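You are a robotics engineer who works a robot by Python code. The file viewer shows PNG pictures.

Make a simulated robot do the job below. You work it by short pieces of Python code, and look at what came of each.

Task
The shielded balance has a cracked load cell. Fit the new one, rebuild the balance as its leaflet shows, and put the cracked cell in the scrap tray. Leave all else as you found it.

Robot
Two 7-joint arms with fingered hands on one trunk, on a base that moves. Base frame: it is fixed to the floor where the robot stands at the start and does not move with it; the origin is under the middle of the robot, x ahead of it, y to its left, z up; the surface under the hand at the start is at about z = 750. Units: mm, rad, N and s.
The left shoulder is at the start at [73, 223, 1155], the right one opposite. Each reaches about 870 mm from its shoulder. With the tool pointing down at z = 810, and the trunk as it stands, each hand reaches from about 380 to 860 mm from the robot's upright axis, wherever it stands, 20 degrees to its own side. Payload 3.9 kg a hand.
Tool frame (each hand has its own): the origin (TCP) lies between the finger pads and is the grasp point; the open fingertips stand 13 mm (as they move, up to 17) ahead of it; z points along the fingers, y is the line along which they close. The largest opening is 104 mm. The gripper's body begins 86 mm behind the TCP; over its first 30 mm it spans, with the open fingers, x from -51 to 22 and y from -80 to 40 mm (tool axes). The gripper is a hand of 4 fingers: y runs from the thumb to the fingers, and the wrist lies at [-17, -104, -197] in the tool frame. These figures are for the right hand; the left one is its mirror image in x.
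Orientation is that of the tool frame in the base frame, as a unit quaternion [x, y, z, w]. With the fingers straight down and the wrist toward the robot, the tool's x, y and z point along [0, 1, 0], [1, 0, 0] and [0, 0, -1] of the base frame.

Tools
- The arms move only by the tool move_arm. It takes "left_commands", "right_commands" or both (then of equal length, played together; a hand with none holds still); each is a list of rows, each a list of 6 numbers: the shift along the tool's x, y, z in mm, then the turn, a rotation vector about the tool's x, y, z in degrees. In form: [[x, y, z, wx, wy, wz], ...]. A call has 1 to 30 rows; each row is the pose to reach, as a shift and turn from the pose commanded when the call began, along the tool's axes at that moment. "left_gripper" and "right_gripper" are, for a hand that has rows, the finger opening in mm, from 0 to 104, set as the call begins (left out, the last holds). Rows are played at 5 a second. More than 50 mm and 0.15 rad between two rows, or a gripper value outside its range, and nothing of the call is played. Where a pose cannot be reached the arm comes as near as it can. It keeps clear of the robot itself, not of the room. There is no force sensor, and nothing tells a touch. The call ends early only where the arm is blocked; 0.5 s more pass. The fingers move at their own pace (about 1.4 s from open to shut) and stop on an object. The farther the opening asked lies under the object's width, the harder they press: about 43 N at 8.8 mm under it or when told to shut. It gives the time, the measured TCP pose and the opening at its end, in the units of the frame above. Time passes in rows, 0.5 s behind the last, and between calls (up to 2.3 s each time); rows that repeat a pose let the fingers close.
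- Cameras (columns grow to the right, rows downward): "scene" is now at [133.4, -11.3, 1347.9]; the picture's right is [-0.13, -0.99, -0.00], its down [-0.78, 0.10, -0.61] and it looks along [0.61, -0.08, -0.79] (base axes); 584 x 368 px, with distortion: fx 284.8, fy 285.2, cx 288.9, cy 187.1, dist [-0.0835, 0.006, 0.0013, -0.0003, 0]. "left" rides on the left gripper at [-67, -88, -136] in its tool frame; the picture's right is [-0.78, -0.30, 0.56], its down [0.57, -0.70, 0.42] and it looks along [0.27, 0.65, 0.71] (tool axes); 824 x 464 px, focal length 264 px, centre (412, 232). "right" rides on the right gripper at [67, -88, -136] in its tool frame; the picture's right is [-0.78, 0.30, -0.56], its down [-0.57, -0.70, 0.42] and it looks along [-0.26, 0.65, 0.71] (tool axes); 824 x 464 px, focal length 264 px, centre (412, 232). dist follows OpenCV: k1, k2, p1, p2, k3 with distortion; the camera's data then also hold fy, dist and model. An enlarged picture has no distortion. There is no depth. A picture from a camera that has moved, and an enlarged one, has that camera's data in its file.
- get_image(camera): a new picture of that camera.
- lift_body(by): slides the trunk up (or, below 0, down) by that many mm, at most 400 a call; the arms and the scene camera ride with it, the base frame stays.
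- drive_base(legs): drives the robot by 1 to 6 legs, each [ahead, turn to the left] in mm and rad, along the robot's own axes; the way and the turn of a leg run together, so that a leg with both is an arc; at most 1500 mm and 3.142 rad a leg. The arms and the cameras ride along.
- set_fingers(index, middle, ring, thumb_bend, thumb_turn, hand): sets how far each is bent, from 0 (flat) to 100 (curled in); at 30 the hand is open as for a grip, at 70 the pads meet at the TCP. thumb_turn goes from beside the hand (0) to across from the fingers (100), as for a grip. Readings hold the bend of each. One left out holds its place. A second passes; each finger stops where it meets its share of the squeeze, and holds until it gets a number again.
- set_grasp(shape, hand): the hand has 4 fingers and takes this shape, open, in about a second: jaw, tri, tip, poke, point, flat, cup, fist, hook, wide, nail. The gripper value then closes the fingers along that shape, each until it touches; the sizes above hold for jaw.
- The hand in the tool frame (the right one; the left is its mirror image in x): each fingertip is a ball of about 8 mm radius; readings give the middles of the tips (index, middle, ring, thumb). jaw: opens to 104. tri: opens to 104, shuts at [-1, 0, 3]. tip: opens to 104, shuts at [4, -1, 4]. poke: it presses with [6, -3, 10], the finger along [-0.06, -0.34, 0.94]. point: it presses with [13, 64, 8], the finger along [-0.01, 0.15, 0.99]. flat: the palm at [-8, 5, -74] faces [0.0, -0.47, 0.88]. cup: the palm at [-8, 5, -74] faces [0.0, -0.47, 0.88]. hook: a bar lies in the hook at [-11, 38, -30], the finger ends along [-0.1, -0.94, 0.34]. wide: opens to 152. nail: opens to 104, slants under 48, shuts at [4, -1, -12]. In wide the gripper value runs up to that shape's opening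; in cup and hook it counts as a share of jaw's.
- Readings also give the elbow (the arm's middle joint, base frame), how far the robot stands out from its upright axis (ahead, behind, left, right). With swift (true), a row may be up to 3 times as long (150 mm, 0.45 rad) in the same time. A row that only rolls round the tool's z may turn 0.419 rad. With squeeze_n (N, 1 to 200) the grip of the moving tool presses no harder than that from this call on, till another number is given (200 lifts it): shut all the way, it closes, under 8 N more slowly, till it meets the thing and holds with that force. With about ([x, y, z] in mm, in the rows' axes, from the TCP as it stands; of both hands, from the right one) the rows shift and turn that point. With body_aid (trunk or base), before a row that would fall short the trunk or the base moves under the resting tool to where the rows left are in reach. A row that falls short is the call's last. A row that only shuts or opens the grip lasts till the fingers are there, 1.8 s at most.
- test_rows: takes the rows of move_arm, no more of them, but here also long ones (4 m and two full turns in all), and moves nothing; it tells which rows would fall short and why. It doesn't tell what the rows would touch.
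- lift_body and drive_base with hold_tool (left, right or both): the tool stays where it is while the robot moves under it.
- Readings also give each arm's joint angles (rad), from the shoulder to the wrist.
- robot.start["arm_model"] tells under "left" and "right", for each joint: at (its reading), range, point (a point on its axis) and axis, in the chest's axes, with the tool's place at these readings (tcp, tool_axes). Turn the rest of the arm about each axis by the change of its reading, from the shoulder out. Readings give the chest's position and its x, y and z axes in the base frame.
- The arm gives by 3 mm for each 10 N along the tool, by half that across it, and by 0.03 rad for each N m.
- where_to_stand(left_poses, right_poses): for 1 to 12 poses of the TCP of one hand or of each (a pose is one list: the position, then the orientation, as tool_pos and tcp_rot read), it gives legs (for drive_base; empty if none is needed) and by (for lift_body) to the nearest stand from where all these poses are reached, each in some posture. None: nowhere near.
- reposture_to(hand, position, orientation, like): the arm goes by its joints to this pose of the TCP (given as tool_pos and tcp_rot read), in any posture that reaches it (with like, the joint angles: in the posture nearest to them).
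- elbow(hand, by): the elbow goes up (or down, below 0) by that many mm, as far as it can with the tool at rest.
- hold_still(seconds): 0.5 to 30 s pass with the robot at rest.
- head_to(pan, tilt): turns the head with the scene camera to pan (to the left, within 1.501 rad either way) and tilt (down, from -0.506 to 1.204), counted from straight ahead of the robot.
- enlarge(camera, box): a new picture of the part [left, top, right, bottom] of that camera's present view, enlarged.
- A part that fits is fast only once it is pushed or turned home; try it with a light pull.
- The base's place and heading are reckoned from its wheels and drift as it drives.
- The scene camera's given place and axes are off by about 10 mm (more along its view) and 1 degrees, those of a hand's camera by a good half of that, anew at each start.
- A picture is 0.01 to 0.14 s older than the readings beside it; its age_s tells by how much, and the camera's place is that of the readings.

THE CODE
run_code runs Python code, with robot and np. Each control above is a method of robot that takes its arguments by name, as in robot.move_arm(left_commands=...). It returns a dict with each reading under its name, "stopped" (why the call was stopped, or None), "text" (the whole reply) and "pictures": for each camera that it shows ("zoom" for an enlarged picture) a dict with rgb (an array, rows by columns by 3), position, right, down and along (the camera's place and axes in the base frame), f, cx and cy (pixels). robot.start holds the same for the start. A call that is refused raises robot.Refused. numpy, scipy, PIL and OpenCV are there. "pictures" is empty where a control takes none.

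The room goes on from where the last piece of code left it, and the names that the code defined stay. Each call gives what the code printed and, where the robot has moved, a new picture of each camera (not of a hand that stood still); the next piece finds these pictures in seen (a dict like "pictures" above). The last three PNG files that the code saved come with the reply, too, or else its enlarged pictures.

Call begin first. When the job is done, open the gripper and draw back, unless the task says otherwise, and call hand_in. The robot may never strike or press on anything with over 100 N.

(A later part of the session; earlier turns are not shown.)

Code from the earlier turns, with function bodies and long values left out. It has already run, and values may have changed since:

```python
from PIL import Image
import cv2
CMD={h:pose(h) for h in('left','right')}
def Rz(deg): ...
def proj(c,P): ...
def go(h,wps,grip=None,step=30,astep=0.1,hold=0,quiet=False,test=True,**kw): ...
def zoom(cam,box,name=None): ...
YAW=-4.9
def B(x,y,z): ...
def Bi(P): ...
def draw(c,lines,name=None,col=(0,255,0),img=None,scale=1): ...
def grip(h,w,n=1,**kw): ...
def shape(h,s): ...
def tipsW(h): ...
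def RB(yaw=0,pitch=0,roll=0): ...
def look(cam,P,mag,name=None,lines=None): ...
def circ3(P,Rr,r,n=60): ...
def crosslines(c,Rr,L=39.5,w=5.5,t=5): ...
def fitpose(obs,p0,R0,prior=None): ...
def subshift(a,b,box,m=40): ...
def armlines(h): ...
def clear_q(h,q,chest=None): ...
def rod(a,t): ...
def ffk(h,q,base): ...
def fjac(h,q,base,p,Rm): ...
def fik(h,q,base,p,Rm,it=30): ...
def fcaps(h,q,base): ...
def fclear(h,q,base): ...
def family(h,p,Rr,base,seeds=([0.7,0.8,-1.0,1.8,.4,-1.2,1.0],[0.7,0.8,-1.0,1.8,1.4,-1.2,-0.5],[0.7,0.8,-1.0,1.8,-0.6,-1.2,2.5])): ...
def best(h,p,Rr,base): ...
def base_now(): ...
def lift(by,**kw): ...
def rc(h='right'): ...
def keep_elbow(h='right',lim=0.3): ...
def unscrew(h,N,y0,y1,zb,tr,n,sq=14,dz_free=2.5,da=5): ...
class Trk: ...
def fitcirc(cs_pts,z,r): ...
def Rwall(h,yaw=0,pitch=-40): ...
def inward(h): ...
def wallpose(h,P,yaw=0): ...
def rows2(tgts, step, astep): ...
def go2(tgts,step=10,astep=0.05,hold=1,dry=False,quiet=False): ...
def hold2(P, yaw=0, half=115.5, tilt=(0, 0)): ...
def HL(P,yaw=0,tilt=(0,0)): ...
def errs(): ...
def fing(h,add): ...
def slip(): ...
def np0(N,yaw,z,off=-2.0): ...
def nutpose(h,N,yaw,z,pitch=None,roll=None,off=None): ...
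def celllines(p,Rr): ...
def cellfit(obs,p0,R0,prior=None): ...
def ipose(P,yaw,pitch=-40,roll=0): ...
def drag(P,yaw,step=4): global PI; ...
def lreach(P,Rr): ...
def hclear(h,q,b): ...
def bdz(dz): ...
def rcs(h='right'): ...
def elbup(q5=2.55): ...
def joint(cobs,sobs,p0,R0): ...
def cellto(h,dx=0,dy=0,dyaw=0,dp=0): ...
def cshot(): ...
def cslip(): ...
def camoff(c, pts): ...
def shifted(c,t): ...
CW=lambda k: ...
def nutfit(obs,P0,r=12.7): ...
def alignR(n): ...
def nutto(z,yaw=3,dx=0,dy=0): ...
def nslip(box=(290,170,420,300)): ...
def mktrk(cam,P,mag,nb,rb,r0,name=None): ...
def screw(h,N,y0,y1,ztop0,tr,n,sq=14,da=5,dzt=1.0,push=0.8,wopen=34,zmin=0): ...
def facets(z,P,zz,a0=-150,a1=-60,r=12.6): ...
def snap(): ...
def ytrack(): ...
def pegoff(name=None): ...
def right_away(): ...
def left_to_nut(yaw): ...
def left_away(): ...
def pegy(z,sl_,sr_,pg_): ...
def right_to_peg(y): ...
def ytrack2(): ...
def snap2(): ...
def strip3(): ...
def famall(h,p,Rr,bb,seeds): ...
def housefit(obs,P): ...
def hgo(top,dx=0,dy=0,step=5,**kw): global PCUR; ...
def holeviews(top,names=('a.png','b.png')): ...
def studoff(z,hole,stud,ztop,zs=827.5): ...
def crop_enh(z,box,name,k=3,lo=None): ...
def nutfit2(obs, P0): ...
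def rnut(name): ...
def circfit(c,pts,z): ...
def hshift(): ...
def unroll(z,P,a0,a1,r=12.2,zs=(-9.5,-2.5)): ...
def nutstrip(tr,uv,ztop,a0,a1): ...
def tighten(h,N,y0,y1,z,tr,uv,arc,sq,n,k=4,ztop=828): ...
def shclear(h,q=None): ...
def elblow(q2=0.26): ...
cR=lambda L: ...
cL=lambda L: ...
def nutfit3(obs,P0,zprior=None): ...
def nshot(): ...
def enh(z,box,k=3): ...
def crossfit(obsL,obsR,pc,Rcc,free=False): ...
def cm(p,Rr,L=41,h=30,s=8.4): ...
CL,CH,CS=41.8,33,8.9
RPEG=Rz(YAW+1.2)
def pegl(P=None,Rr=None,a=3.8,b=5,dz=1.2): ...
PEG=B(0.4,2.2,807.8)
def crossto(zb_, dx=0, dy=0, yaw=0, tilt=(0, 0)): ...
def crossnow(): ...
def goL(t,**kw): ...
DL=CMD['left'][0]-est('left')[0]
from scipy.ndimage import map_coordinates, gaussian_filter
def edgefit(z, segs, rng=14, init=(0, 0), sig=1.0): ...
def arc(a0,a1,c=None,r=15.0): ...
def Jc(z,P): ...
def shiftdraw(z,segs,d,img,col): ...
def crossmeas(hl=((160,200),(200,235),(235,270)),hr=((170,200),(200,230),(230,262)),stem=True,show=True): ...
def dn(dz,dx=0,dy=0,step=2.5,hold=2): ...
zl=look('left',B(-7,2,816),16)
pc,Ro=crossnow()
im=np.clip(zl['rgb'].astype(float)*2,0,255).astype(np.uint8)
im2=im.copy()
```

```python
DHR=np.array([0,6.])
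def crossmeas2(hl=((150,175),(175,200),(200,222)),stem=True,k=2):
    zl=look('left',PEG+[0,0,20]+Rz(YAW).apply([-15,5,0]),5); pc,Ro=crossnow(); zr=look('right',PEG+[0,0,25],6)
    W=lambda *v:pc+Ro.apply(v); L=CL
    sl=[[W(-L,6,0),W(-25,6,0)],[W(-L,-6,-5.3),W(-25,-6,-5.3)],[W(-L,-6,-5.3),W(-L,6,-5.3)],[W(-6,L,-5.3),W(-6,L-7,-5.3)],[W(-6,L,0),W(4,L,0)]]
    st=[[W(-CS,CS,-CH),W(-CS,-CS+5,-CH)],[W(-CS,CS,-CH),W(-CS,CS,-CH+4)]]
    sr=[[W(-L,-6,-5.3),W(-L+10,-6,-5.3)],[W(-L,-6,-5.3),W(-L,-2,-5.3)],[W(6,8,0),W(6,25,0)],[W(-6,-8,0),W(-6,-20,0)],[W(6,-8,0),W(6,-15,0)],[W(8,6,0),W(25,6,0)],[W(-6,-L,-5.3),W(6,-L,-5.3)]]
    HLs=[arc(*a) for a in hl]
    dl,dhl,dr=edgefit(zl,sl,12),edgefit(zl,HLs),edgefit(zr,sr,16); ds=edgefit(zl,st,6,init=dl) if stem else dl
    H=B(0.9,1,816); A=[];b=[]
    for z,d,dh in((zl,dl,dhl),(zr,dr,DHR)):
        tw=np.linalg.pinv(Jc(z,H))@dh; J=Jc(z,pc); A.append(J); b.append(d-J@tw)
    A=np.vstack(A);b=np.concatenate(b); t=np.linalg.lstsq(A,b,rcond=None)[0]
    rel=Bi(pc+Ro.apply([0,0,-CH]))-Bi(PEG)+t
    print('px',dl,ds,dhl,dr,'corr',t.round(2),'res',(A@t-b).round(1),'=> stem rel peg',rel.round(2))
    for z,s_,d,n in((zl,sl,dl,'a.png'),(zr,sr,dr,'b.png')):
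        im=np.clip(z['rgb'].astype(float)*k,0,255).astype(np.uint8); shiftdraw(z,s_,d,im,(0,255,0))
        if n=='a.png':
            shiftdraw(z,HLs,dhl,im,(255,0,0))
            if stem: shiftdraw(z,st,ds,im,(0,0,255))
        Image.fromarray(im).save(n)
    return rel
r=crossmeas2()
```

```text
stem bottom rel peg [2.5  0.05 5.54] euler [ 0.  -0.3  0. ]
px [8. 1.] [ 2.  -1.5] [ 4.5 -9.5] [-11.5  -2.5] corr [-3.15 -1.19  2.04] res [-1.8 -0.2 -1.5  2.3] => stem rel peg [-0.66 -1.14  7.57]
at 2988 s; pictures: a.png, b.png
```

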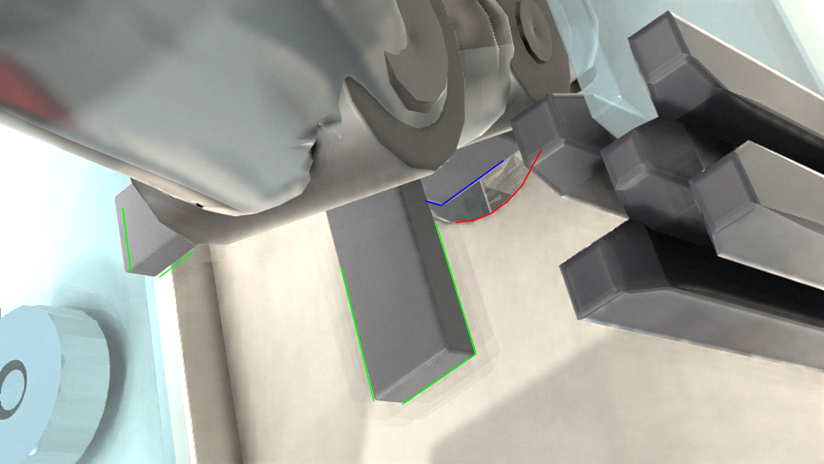

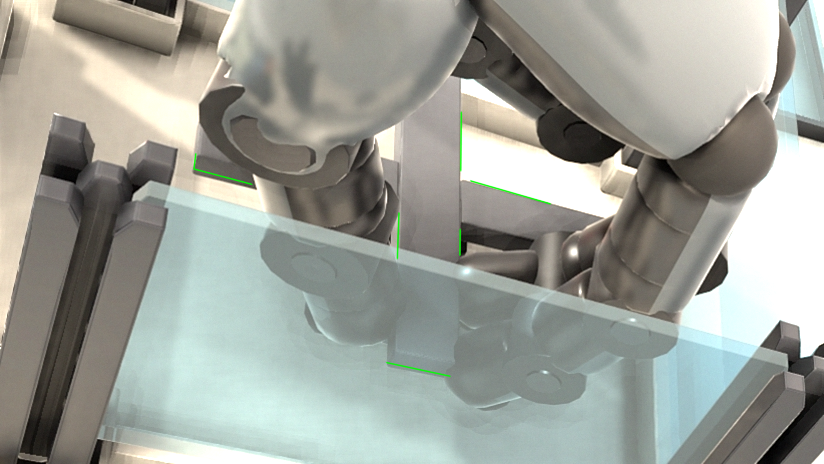

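```python
def cshot(): return zoom('left',[320,255,485,385])
cref=cshot(); Image.fromarray(cref['rgb']).save('c.png'); print(cref['rgb'].shape)
dn(5,0,0.6); r=crossmeas2()
```

```text
(464, 824, 3)
left pos [593.9 -99.  842.5] err [-3.7   0.7  -5.22] aerr [-0.  -0.3  0. ] w 8.8 q [0.756, 0.131, -1.243, 1.131, 0.091, -1.007, 1.304] t 2989.2
stem bottom rel peg [ 1.05  1.18 -0.27] euler [ 0.1 -0.3  0. ]
px [2.  3.5] [ 0.  -1.5] [-1.  -4.5] [-10.5  -2. ] corr [-3.05 -1.61  2.43] res [-1.9 -0.2 -1.5  2.4] => stem rel peg [-2.   -0.43  2.16]
at 2989 s; pictures: scene, left, c.png, a.png, b.png
```

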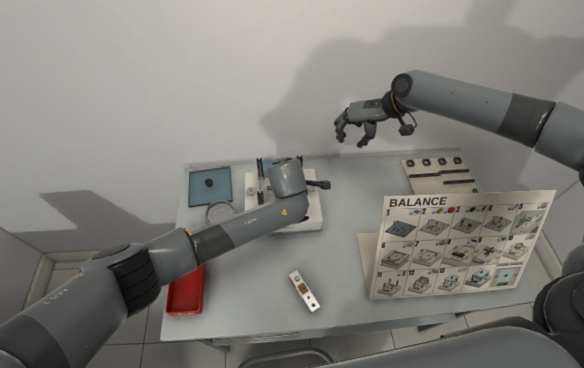

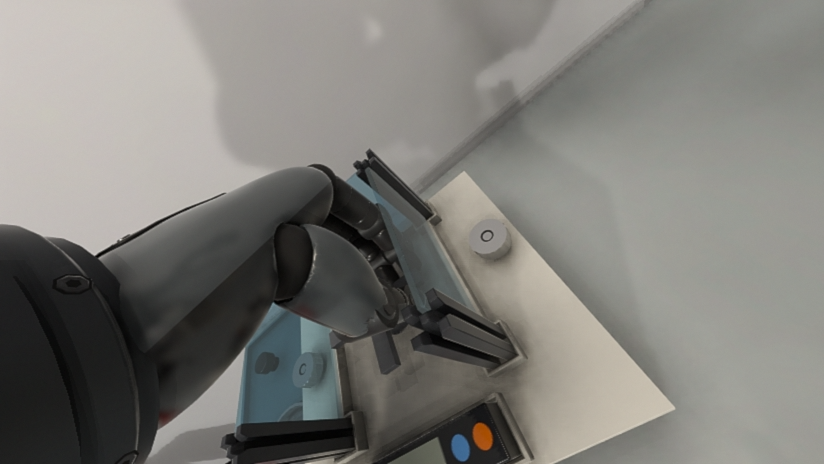

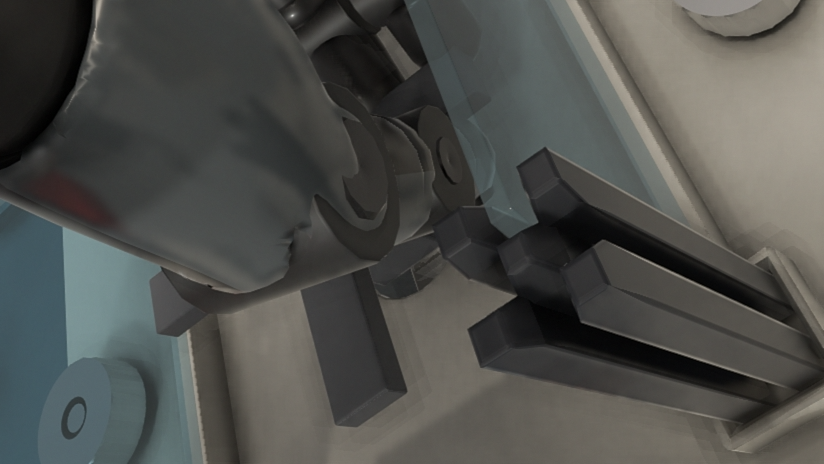

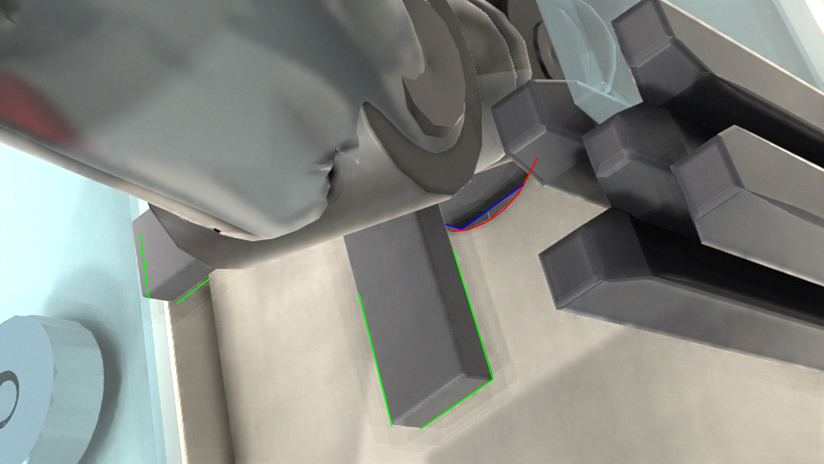

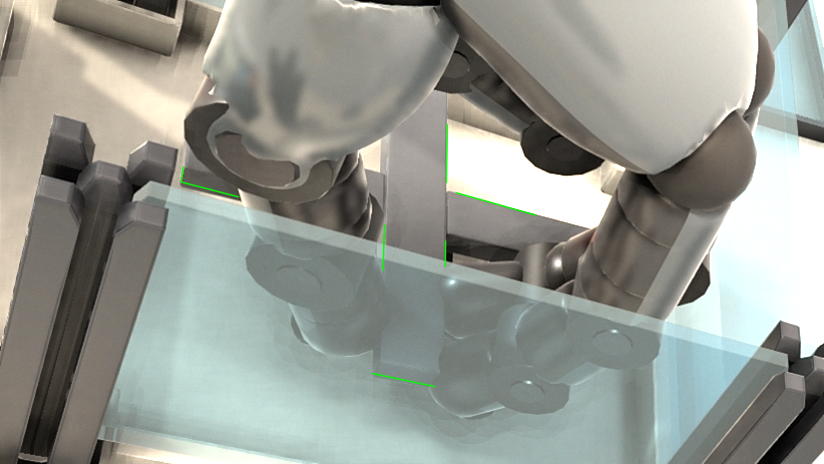

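```python
def cslip():
    c=cshot(); th=subshift(cref,c,[180,180,330,290],15)
    return [(subshift(cref,c,b,25)-[th[0],th[1],0]).round(1) for b in ([325,370,415,435],[145,275,205,345])]
print(cslip())
dn(0.5,1.2,0.2); r=crossmeas2(stem=False); print(cslip())
dn(2.5); r=crossmeas2(stem=False); print(cslip())
```

```text
[array([ 0.3, -0.2,  1. ]), array([-0.1, -0. ,  0.8])]
left pos [594.2 -98.4 842.2] err [-4.61  1.21 -5.02] aerr [-0.  -0.3  0. ] w 9.3 q [0.756, 0.133, -1.243, 1.131, 0.091, -1.005, 1.304] t 2989.9
stem bottom rel peg [ 1.38  1.87 -0.1 ] euler [ 0.  -0.3  0.1]
px [7.5 2. ] [7.5 2. ] [-2.  -2.5] [-12.5  -2.5] corr [-4.05 -3.59  3.82] res [-3.4 -0.4 -2.8  4.4] => stem rel peg [-2.67 -1.73  3.72]
[array([ 3.6, -1. ,  1. ]), array([-1. ,  6.2,  0.7])]
left pos [596.7 -98.8 841.8] err [-2.11  0.81 -2.92] aerr [-0.  -0.3  0. ] w 9.3 q [0.757, 0.127, -1.244, 1.119, 0.091, -0.998, 1.304] t 2990.6
stem bottom rel peg [ 3.4   1.08 -0.92] euler [ 0.  -0.3  0. ]
px [12.  5.] [12.  5.] [ 2.5 -9.5] [-16.  -4.] corr [-4.4  -2.05  2.36] res [-3.3 -0.3 -2.7  4.3] => stem rel peg [-1.   -0.98  1.44]
[array([ 3.9, -1.2,  1. ]), array([-0.9,  6.4,  0.6])]
at 2991 s; pictures: scene, a.png, b.png
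```

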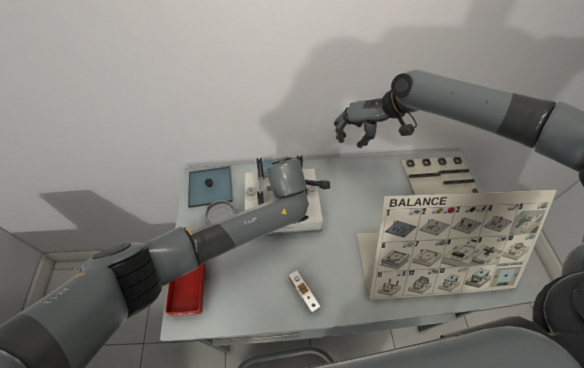

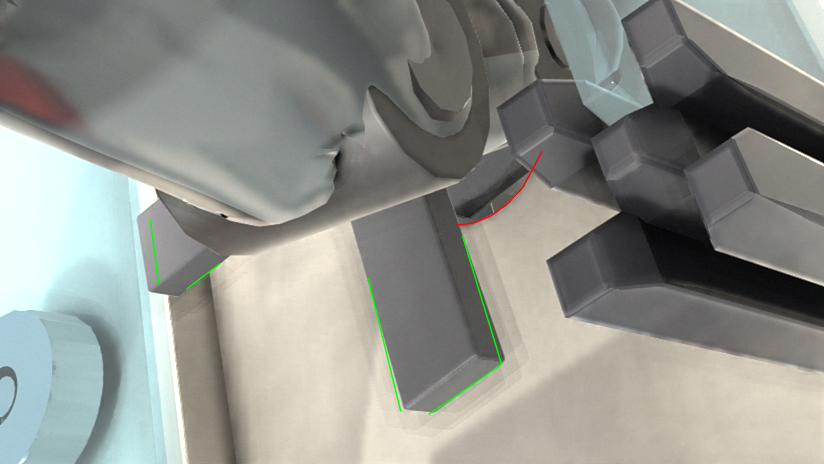

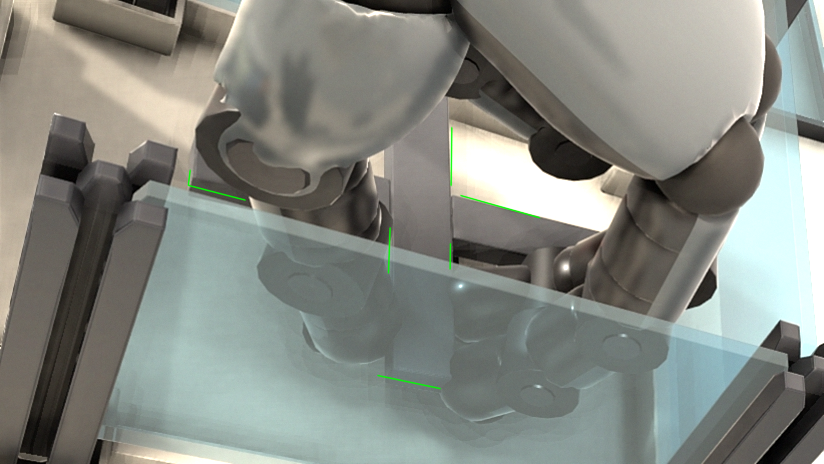

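```python
cref=cshot()
for k in range(3):
    dn(2,0,0.3 if k==0 else 0); s=cslip(); print(s)
    if max(np.abs(s[0][:2]).max(),np.abs(s[1][:2]).max())>7: break
r=crossmeas2(stem=False)
```

```text
left pos [593.7 -98.7 838.8] err [-5.14  0.61 -3.92] aerr [-0.  -0.3  0. ] w 9.3 q [0.754, 0.126, -1.246, 1.114, 0.087, -0.995, 1.306] t 2991.3
[array([ 0.1, -0.1,  1. ]), array([-0.7, -0.2,  0.9])]
left pos [594.6 -99.4 836.1] err [-4.24 -0.09 -4.62] aerr [-0.  -0.3  0. ] w 9.2 q [0.754, 0.12, -1.248, 1.101, 0.086, -0.986, 1.309] t 2992.1
[array([-0.3, -0.2,  1. ]), array([-2.6, -1.3,  0.8])]
left pos [594.8 -99.8 835.6] err [-4.04 -0.49 -3.12] aerr [-0.  -0.3  0. ] w 9.1 q [0.756, 0.117, -1.248, 1.096, 0.086, -0.984, 1.309] t 2992.7
[array([-1.2,  0.5,  1. ]), array([-6. , -2.8,  0.8])]
stem bottom rel peg [ 2.48  0.68 -6.75] euler [ 0.  -0.3  0. ]
px [ 2.  -0.5] [ 2.  -0.5] [ -1.5 -10.5] [-12.5  -5. ] corr [-3.83 -1.97  3.19] res [-2.8 -0.2 -2.1  3.6] => stem rel peg [-1.35 -1.29 -3.57]
at 2993 s; pictures: scene, left, a.png, b.png
```

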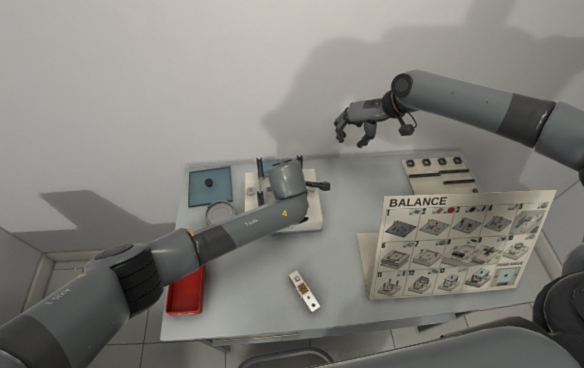

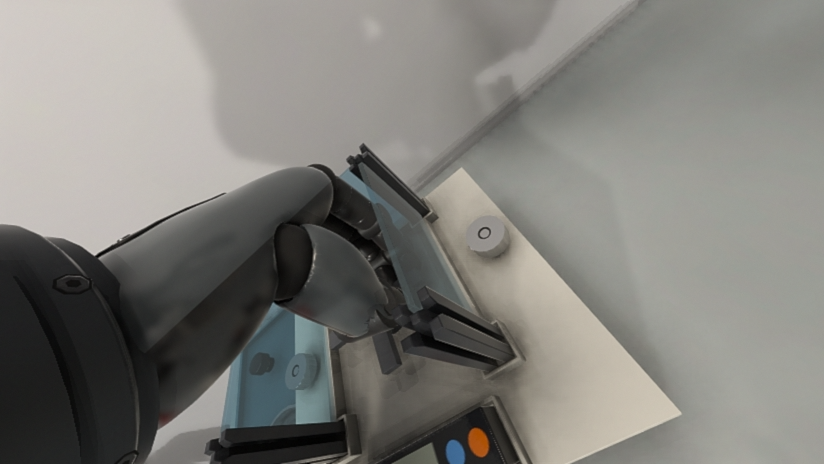

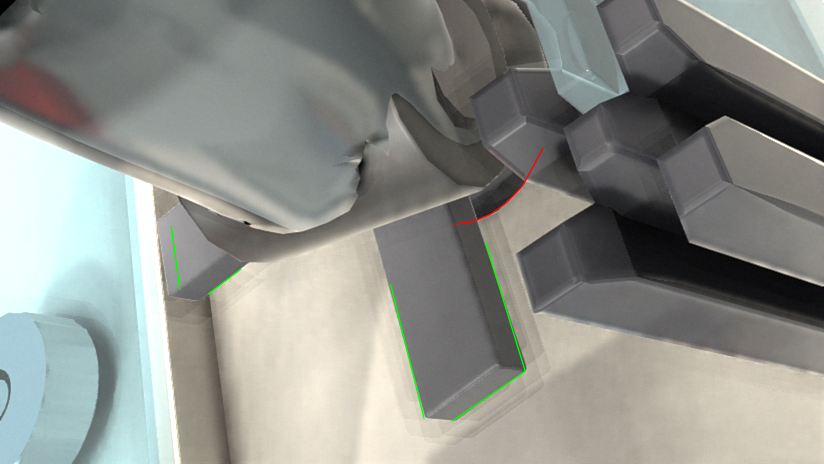

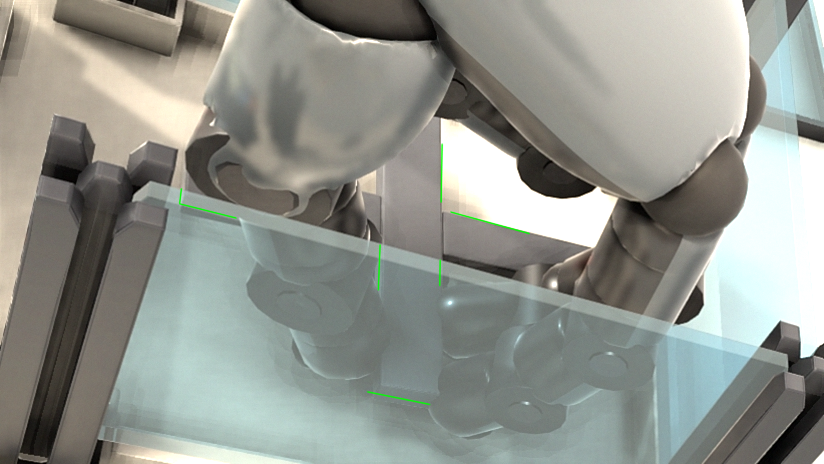

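```python
dn(0.5,0.8,1.2); print(cslip())
for k in range(2):
    dn(1.8); s=cslip(); print(s)
    if max(np.abs(s[0][:2]).max(),np.abs(s[1][:2]).max())>14: break
r=crossmeas2(stem=False,hl=((175,200),(200,215)))
```

```text
left pos [595.7 -98.1 836.2] err [-4.04  0.08 -2.02] aerr [-0.  -0.3  0. ] w 9.1 q [0.756, 0.119, -1.248, 1.091, 0.086, -0.977, 1.307] t 2993.4
[array([0.3, 0.8, 1. ]), array([-6.1, -2.9,  0.8])]
left pos [596.3 -98.  834.3] err [-3.44  0.18 -2.12] aerr [-0.  -0.3  0. ] w 9.2 q [0.754, 0.115, -1.25, 1.082, 0.084, -0.972, 1.309] t 2994.1
[array([1.6, 0.7, 0.9]), array([-12.6,  -6.1,   0.7])]
left pos [596.6 -97.4 830.7] err [-3.14  0.78 -3.92] aerr [-0.  -0.3  0. ] w 9.2 q [0.754, 0.113, -1.25, 1.077, 0.082, -0.967, 1.311] t 2994.8
[array([1.6, 0.8, 0.8]), array([-19.4,  -8.9,   0.7])]
stem bottom rel peg [  3.64   2.55 -11.96] euler [-0.  -0.3  0.1]
px [12.  1.] [12.  1.] [ 1.5 -6. ] [-16.  -14.5] corr [-6.35 -5.21  6.99] res [-7.8 -0.4 -5.9 10.6] => stem rel peg [-2.7  -2.66 -4.98]
at 2995 s; pictures: scene, left, a.png, b.png
```

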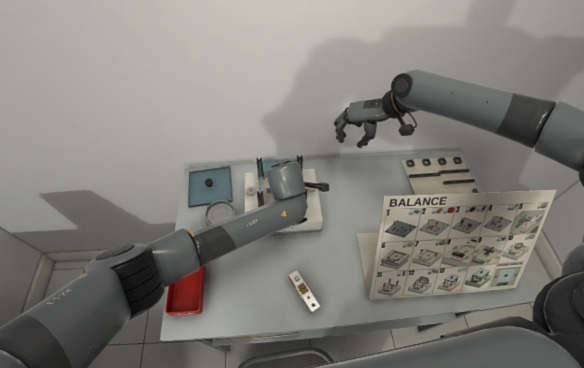

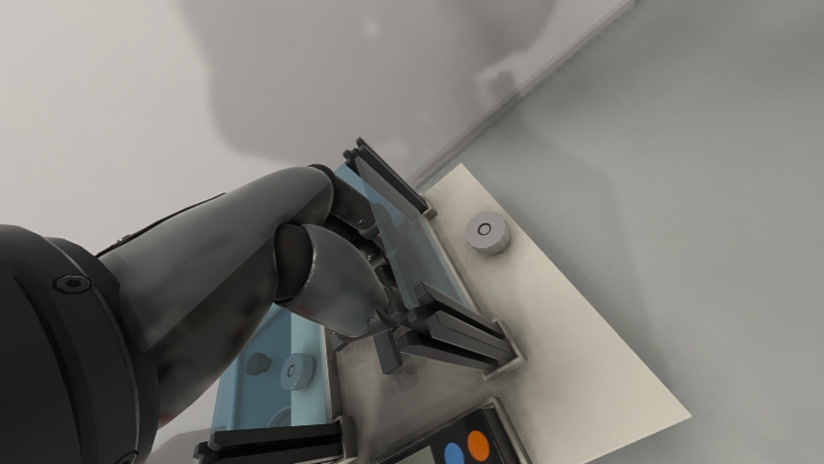

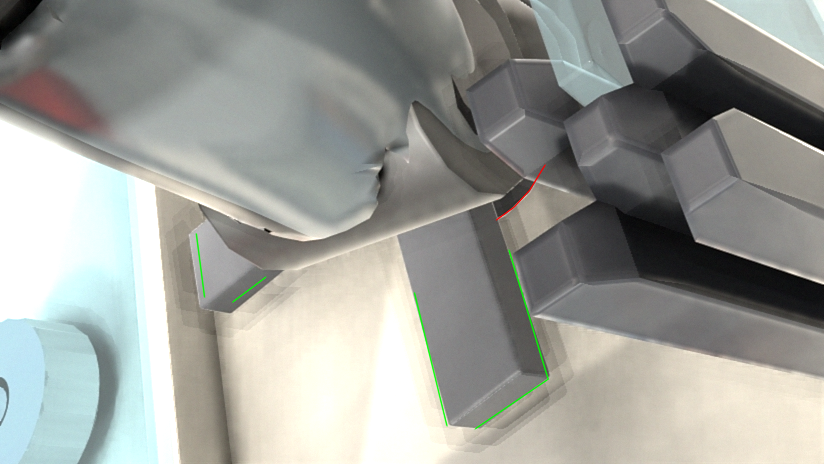

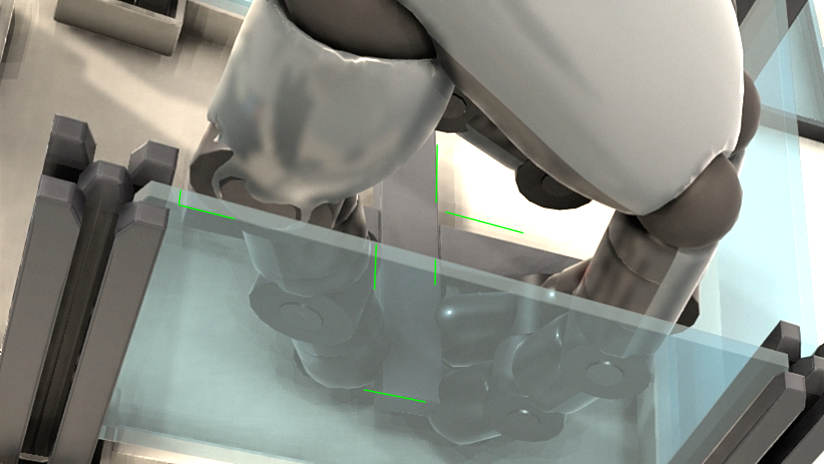

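```python
zr0=look('right',PEG+[0,0,25],6)
grip('left',22,n=3)
zr1=look('right',PEG+[0,0,25],6)
go('left',(CMD['left'][0]+[0,0.5,20],None),step=5)
go('left',(CMD['left'][0]+[0,8,25],None),step=8)
go('left',(CMD['left'][0]+[0,10,60],None),step=15,hold=1)
zr=look('right',PEG+[0,0,25],6); zl=look('left',PEG+[0,0,18],3.5)
Image.fromarray(np.vstack([zr0['rgb'],zr1['rgb'],zr['rgb']])).save('a.png')
Image.fromarray(np.vstack([zl['rgb'],draw(zl,cm(B(0.4,2.2,826.3),RPEG,41,32,8.7)[:2]+pegl()[2:])])).save('b.png')
```

```text
left pos [595.3 -94.9 851.3] err [-4.44  2.78 -3.32] aerr [-0.  -0.3  0. ] w 22.1 q [0.768, 0.155, -1.244, 1.166, 0.11, -1.025, 1.3] t 2997.9
left pos [596.6 -88.6 876.2] err [-3.14  1.08 -3.42] aerr [ 0.1 -0.4  0. ] w 22.1 q [0.768, 0.202, -1.21, 1.272, 0.131, -1.089, 1.265] t 2999.0
left pos [595.8 -82.1 937. ] err [-3.94 -2.42 -2.62] aerr [ 0.1 -0.4  0. ] w 22.1 q [0.798, 0.276, -1.147, 1.459, 0.194, -1.229, 1.211] t 3000.5
at 3001 s; pictures: scene, left, a.png, b.png
```

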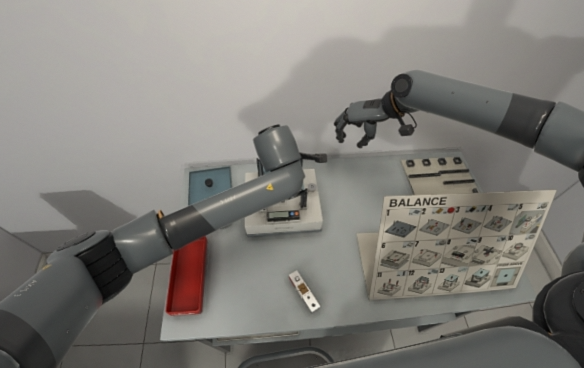

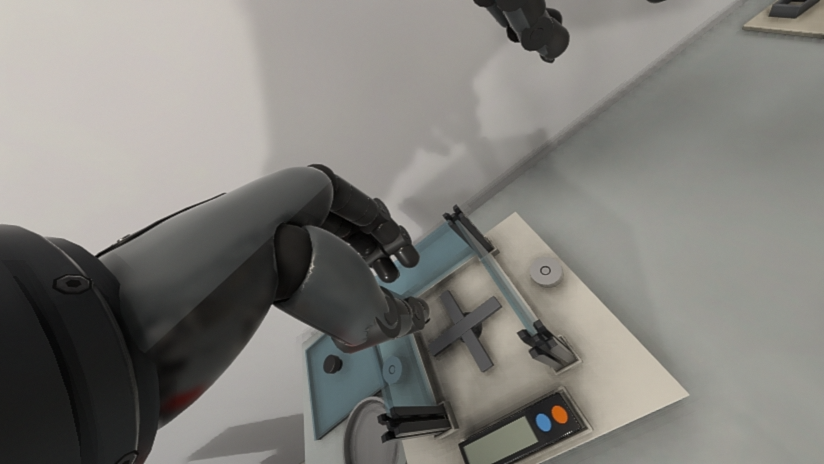

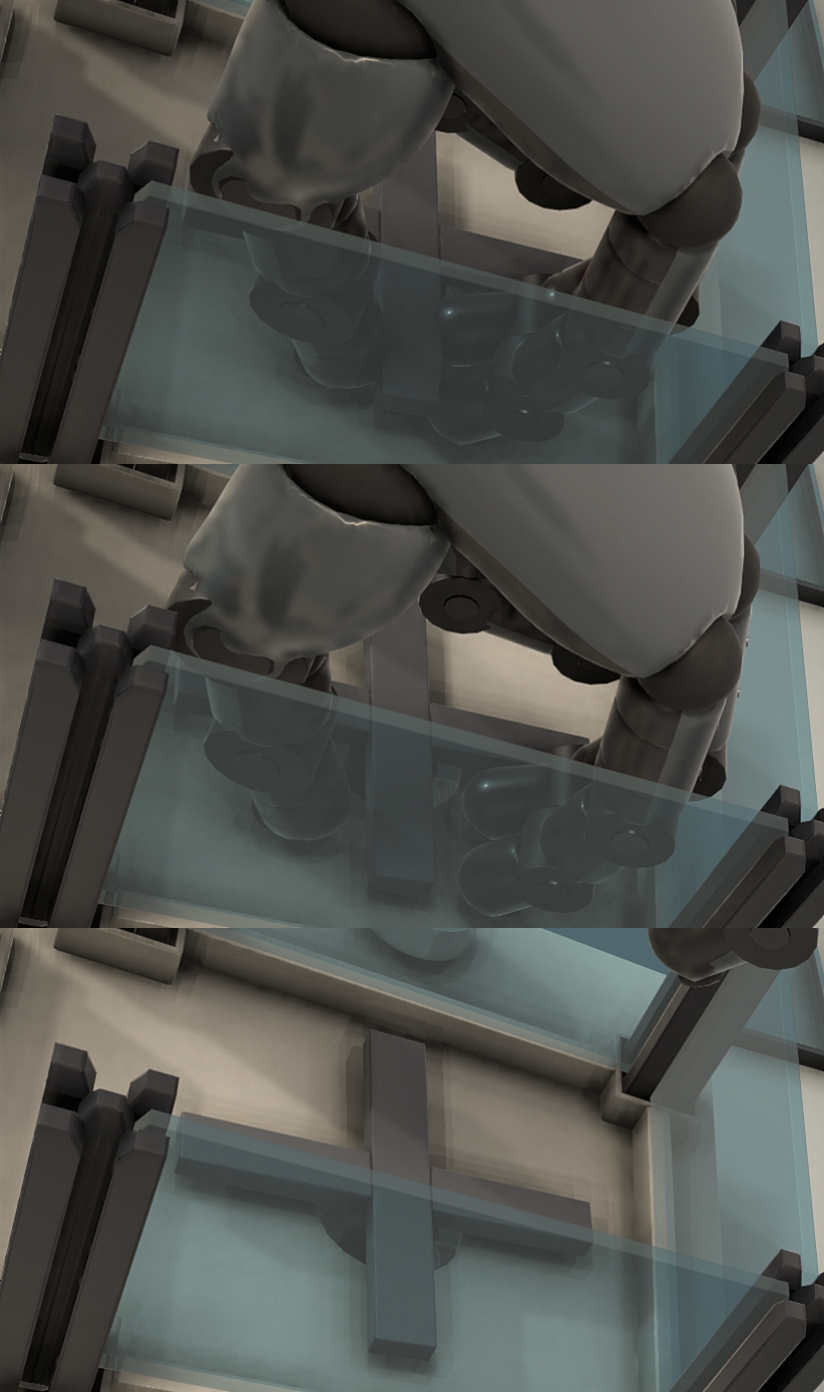

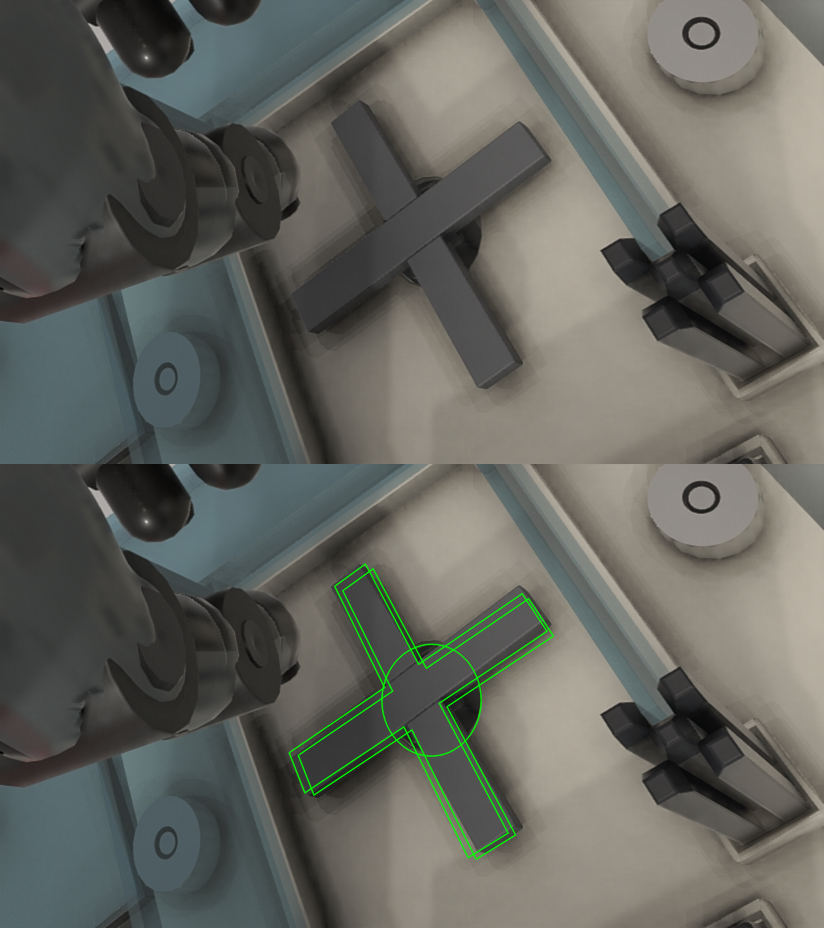

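```python
dhl=edgefit(zl,[arc(200,235),arc(280,335)],8); dhr=edgefit(zr,[arc(195,235),arc(305,335)],10); print(dhl,dhr)
H=B(0.9,1,816)
zl_=shifted(zl,np.zeros(3)); zl_['cx']=zl['cx']+dhl[0]; zl_['cy']=zl['cy']+dhl[1]
zr_=dict(zr); zr_['cx']=zr['cx']+dhr[0]; zr_['cy']=zr['cy']+dhr[1]
L=41.3
obs=[(zr_,(-L,6,0),182,184),(zr_,(-L,-6,0),178,230),(zr_,(-6,-L,0),369,412),(zr_,(6,-L,0),436,419),(zr_,(-6,L,0),370,101),(zr_,(6,L,0),426,114),(zr_,(L,6,0),591,275),(zr_,(L,-6,0),592,315),
(zl_,(L,6,0),332,122),(zl_,(L,-6,0),360,101),(zl_,(6,-L,0),519,122),(zl_,(-6,-L,-5),552,159),(zl_,(-L,6,0),478,385),(zl_,(-L,-6,-5),522,366),(zl_,(-6,L,0),307,330),(zl_,(6,L,0),292,291)]
pcs,Rcs=fitpose(obs,B(0.4,2.2,826.3),RPEG); print(Bi(pcs),(Rz(YAW).inv()*Rcs).as_euler('xyz',degrees=True))
Image.fromarray(np.vstack([draw(zl_,crosslines(pcs,Rcs,L,6,5)+pegl()[2:]),draw(zr_,crosslines(pcs,Rcs,L,6,5)+pegl()[2:])])).save('a.png')
```

```text
[ 1.  -4.5] [1.5 7.5]
fit res px [-1. -1.  1.  0.  4. -1. -0.  2. -0. -0.  1.  2. -1. -0.  2.  2. -2. -0. -0. -3.  1. -1.  1.  3. -0.  5.  2. -1.  0.  2. -2.  2.]
[ -0.13   2.25 826.74] [ 0.81 -0.84  3.83]
at 3001 s; pictures: a.png
```

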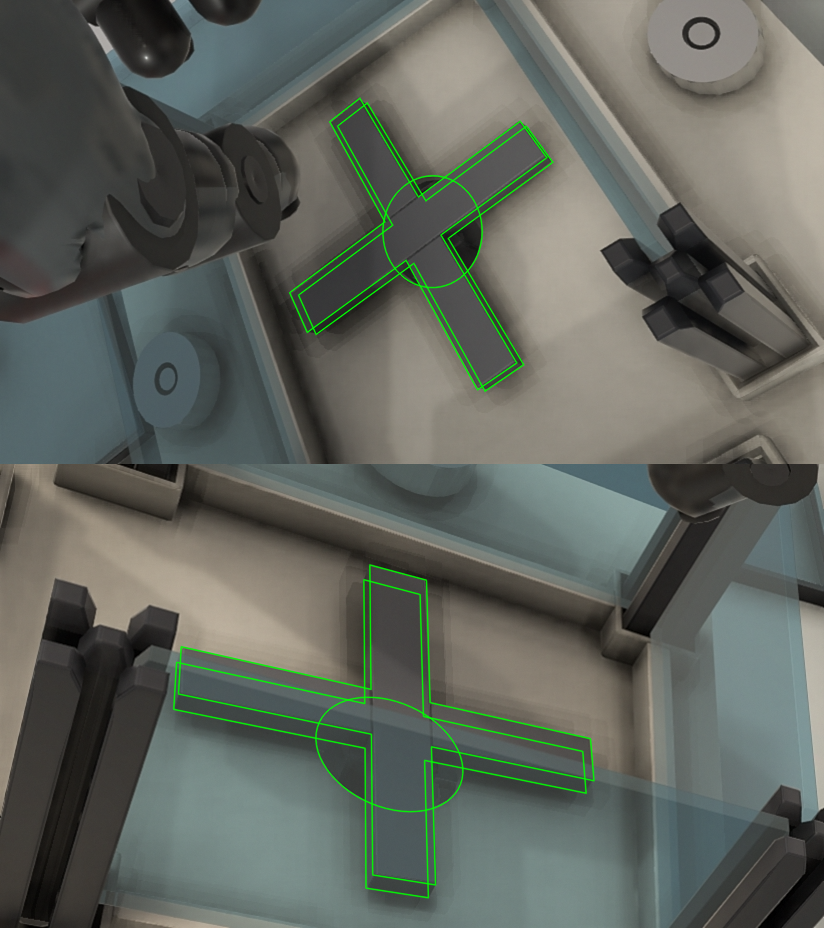

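```python
zc0=look('right',PEG+[0,0,25],6)
Rp=RB(0,3,5); tip=np.array([-6,-3,10.])
hub=B(0,2.2,826.7)
go('left',(hub+[0,0,125]-Rp.apply(tip)+DL,Rp)); shape('left','poke'); print(np.array([Bi(t) for t in tipsW('left')]).round(1))
go('left',(hub+[0,0,60]-Rp.apply(tip)+DL,Rp),step=15,hold=1); print(shclear('left'))
zr=look('right',PEG+[0,0,60],3.5,'a.png'); zl=look('left',PEG+[0,0,50],2,'b.png')
print(np.array([Bi(t) for t in tipsW('left')]).round(1))
```

```text
left pos [599.6 -63.3 961.4] err [-5.57  1.06 -4.4 ] aerr [-0.1 -0.1 -0.2] w 22.1 q [0.831, 0.283, -1.138, 1.494, 0.18, -1.361, 1.204] t 3001.4
[[  -1.8    1.3  958.5]
 [  -4.6   15.2 1005.9]
 [  -8.2   32.7 1012.2]
 [   2.2  -13.7  994. ]]
left pos [601.7 -63.4 895.6] err [-3.47  0.96 -5.2 ] aerr [ 0.1 -0.1 -0. ] w 0.0 q [0.794, 0.239, -1.215, 1.326, 0.124, -1.21, 1.265] t 3004.4
[('upper', 344), ('elb', 240), ('fore', 135), ('barrel', 135), ('wrist', 90), ('palm', 58), ('cam', 106)]
[[  5.2   0.8 891.2]
 [ -2.2  14.7 942.2]
 [ -6.2  33.4 951.8]
 [ -2.   -1.6 935.3]]
at 3004 s; pictures: scene, left, a.png, b.png
```

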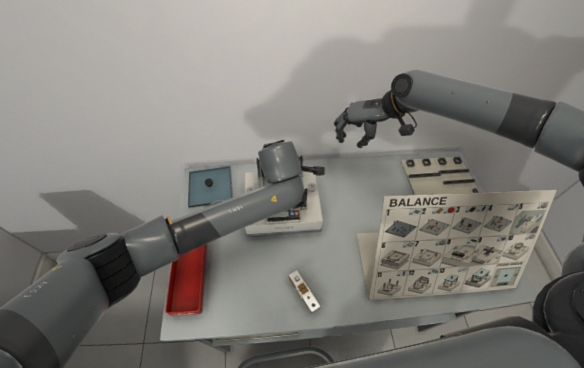

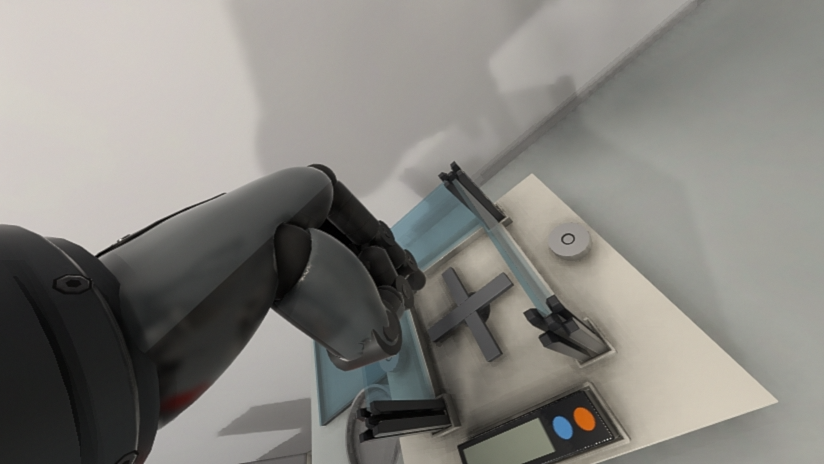

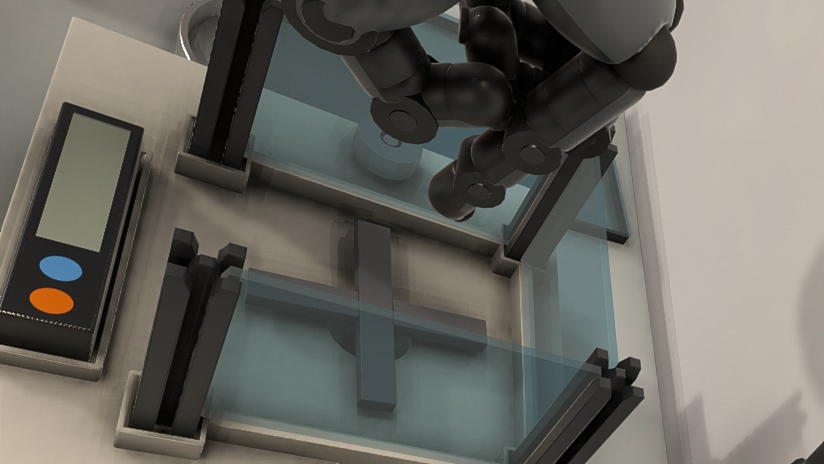

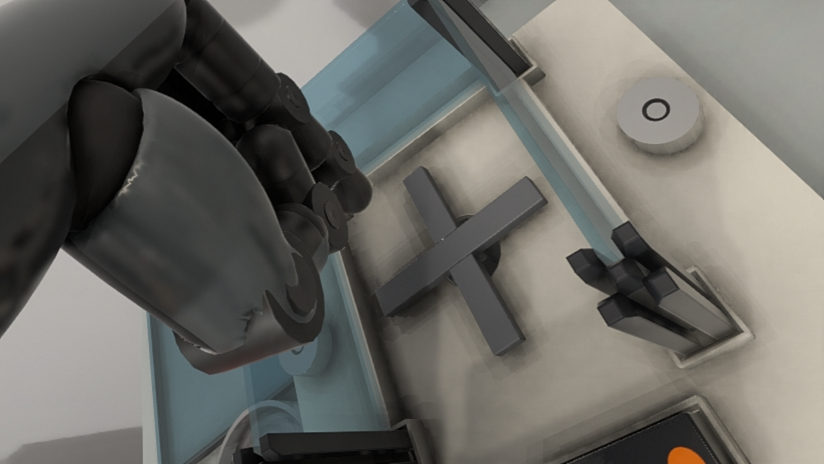

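```python
dn(50,-5.5,1.3,step=8); print(Bi(tipsW('left')[0]).round(1))
t=Bi(tipsW('left')[0]); dn(t[2]-837.5,-(t[0]+0.5)*0.7,(2.2-t[1])*0.7); 
bx=[355,385,450,440]; rb=[20,110,180,260]
def chk():
    z=look('right',PEG+[0,0,25],6); print(Bi(tipsW('left')[0]).round(1),(subshift(zc0,z,bx,15)-np.r_[subshift(zc0,z,rb,15)[:2],0]).round(2)); return z
chk()
for k in range(4):
    dn(1.4); z=chk()
Image.fromarray(z['rgb']).save('a.png')
dn(-15,step=4); z=chk(); Image.fromarray(z['rgb']).save('b.png')
```

```text
left pos [598.1 -60.6 846.6] err [-1.7  2.  -4.2] aerr [-0. -0. -0.] w 0.0 q [0.75, 0.195, -1.257, 1.196, 0.063, -1.101, 1.314] t 3006.5
[  0.9   3.5 842.2]
left pos [595.6 -61.2 842.2] err [-3.14  2.22 -3.95] aerr [-0. -0. -0.] w 0.0 q [0.745, 0.188, -1.262, 1.185, 0.056, -1.096, 1.321] t 3007.4
[ -1.7   2.1 837.4] [-0.08  0.1   0.99]
left pos [595.  -62.2 841.1] err [-3.74  1.22 -3.65] aerr [-0.  -0.2  0.1] w 0.0 q [0.745, 0.187, -1.264, 1.18, 0.054, -1.093, 1.323] t 3008.1
[ -2.1   1.1 836.6] [-0.04  0.21  0.99]
left pos [595.4 -61.7 840.8] err [-3.34  1.72 -2.55] aerr [-0.  -0.2  0.1] w 0.0 q [0.742, 0.187, -1.264, 1.18, 0.052, -1.091, 1.325] t 3008.8
[ -1.7   1.9 836.5] [-0.2   0.41  0.99]
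left pos [595.3 -63.1 840.2] err [-3.44  0.32 -1.75] aerr [-0.  -0.2  0.1] w 0.0 q [0.744, 0.183, -1.265, 1.173, 0.051, -1.087, 1.326] t 3009.5
[ -2.5   2.  835.3] [-1.01  0.75  0.99]
left pos [595.7 -63.4 839.8] err [-3.04  0.02 -0.75] aerr [ 0.1 -0.3  0.1] w 0.0 q [0.744, 0.182, -1.265, 1.169, 0.049, -1.084, 1.326] t 3010.2
[ -2.1   1.7 834.9] [-2.53  1.39  0.99]
left pos [594.1 -63.2 850.2] err [-4.64  0.22 -5.35] aerr [-0.  -0.2 -0. ] w 0.0 q [0.745, 0.195, -1.248, 1.216, 0.059, -1.121, 1.307] t 3011.5
[ -2.5   1.  846.7] [-1.21  0.73  0.99]
at 3012 s; pictures: scene, left, a.png, b.png
```

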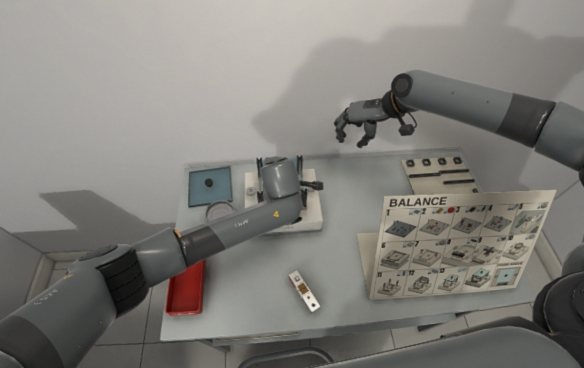

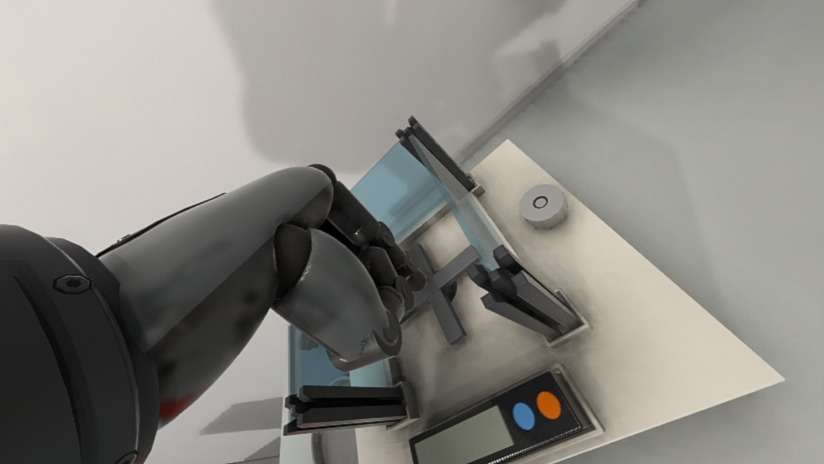

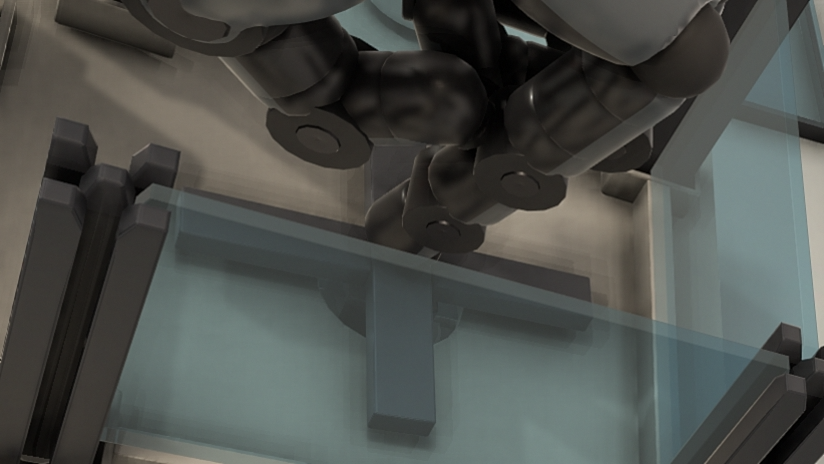

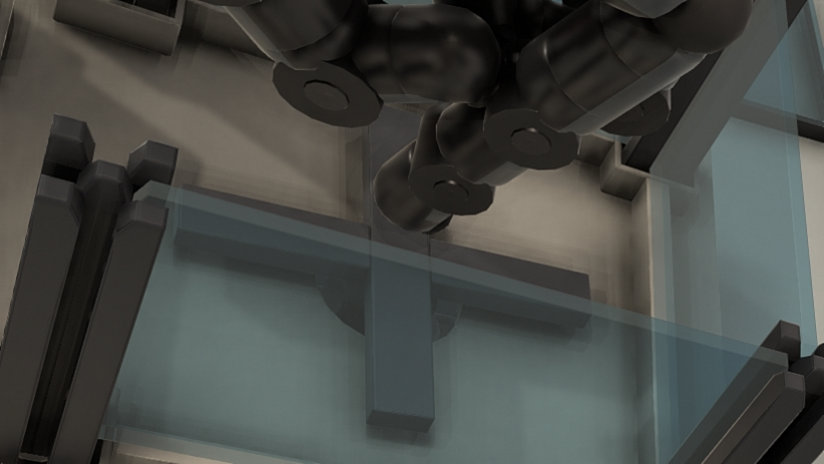

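```python
dn(-50,step=10,hold=0); dn(-70,step=20,hold=0)
shape('left','tri')
go('left',([520,125,950],RB(0,8)),grip=22); 
go('left',([520,125,870],RB(0,8)),hold=1); print(shclear('left'))
PP=np.array([580,121.5,767.7])
zl=look('left',PP,2.5,'a.png',[circ3(PP,Rz(0),45.3)]); zs=look('scene',PP,6,'b.png',[circ3(PP,Rz(0),45.3)])
```

```text
left pos [594.7 -62.  902.3] err [-4.04  1.42 -3.25] aerr [-0.  -0.2  0.1] w 0.0 q [0.777, 0.25, -1.203, 1.374, 0.112, -1.241, 1.26] t 3012.9
left pos [595.3 -65.1 971.5] err [-3.44 -1.68 -4.05] aerr [-0.  -0.2 -0. ] w 0.0 q [0.831, 0.286, -1.126, 1.531, 0.182, -1.395, 1.196] t 3014.2
left pos [517.1 127.3 948.2] err [-2.9  2.3 -1.8] aerr [ 0.3 -0.2 -0.2] w 24.2 q [0.365, 0.929, -1.005, 2.119, 0.03, -1.124, 1.255] t 3017.4
left pos [519.  128.9 867.5] err [-1.   3.9 -2.5] aerr [ 0.3 -0.2 -0.2] w 21.4 q [0.304, 0.827, -1.07, 1.881, -0.133, -0.953, 1.321] t 3018.6
[('upper', 536), ('elb', 426), ('fore', 216), ('barrel', 214), ('wrist', 157), ('palm', 114), ('cam', 155)]
at 3019 s; pictures: scene, left, a.png, b.png
```

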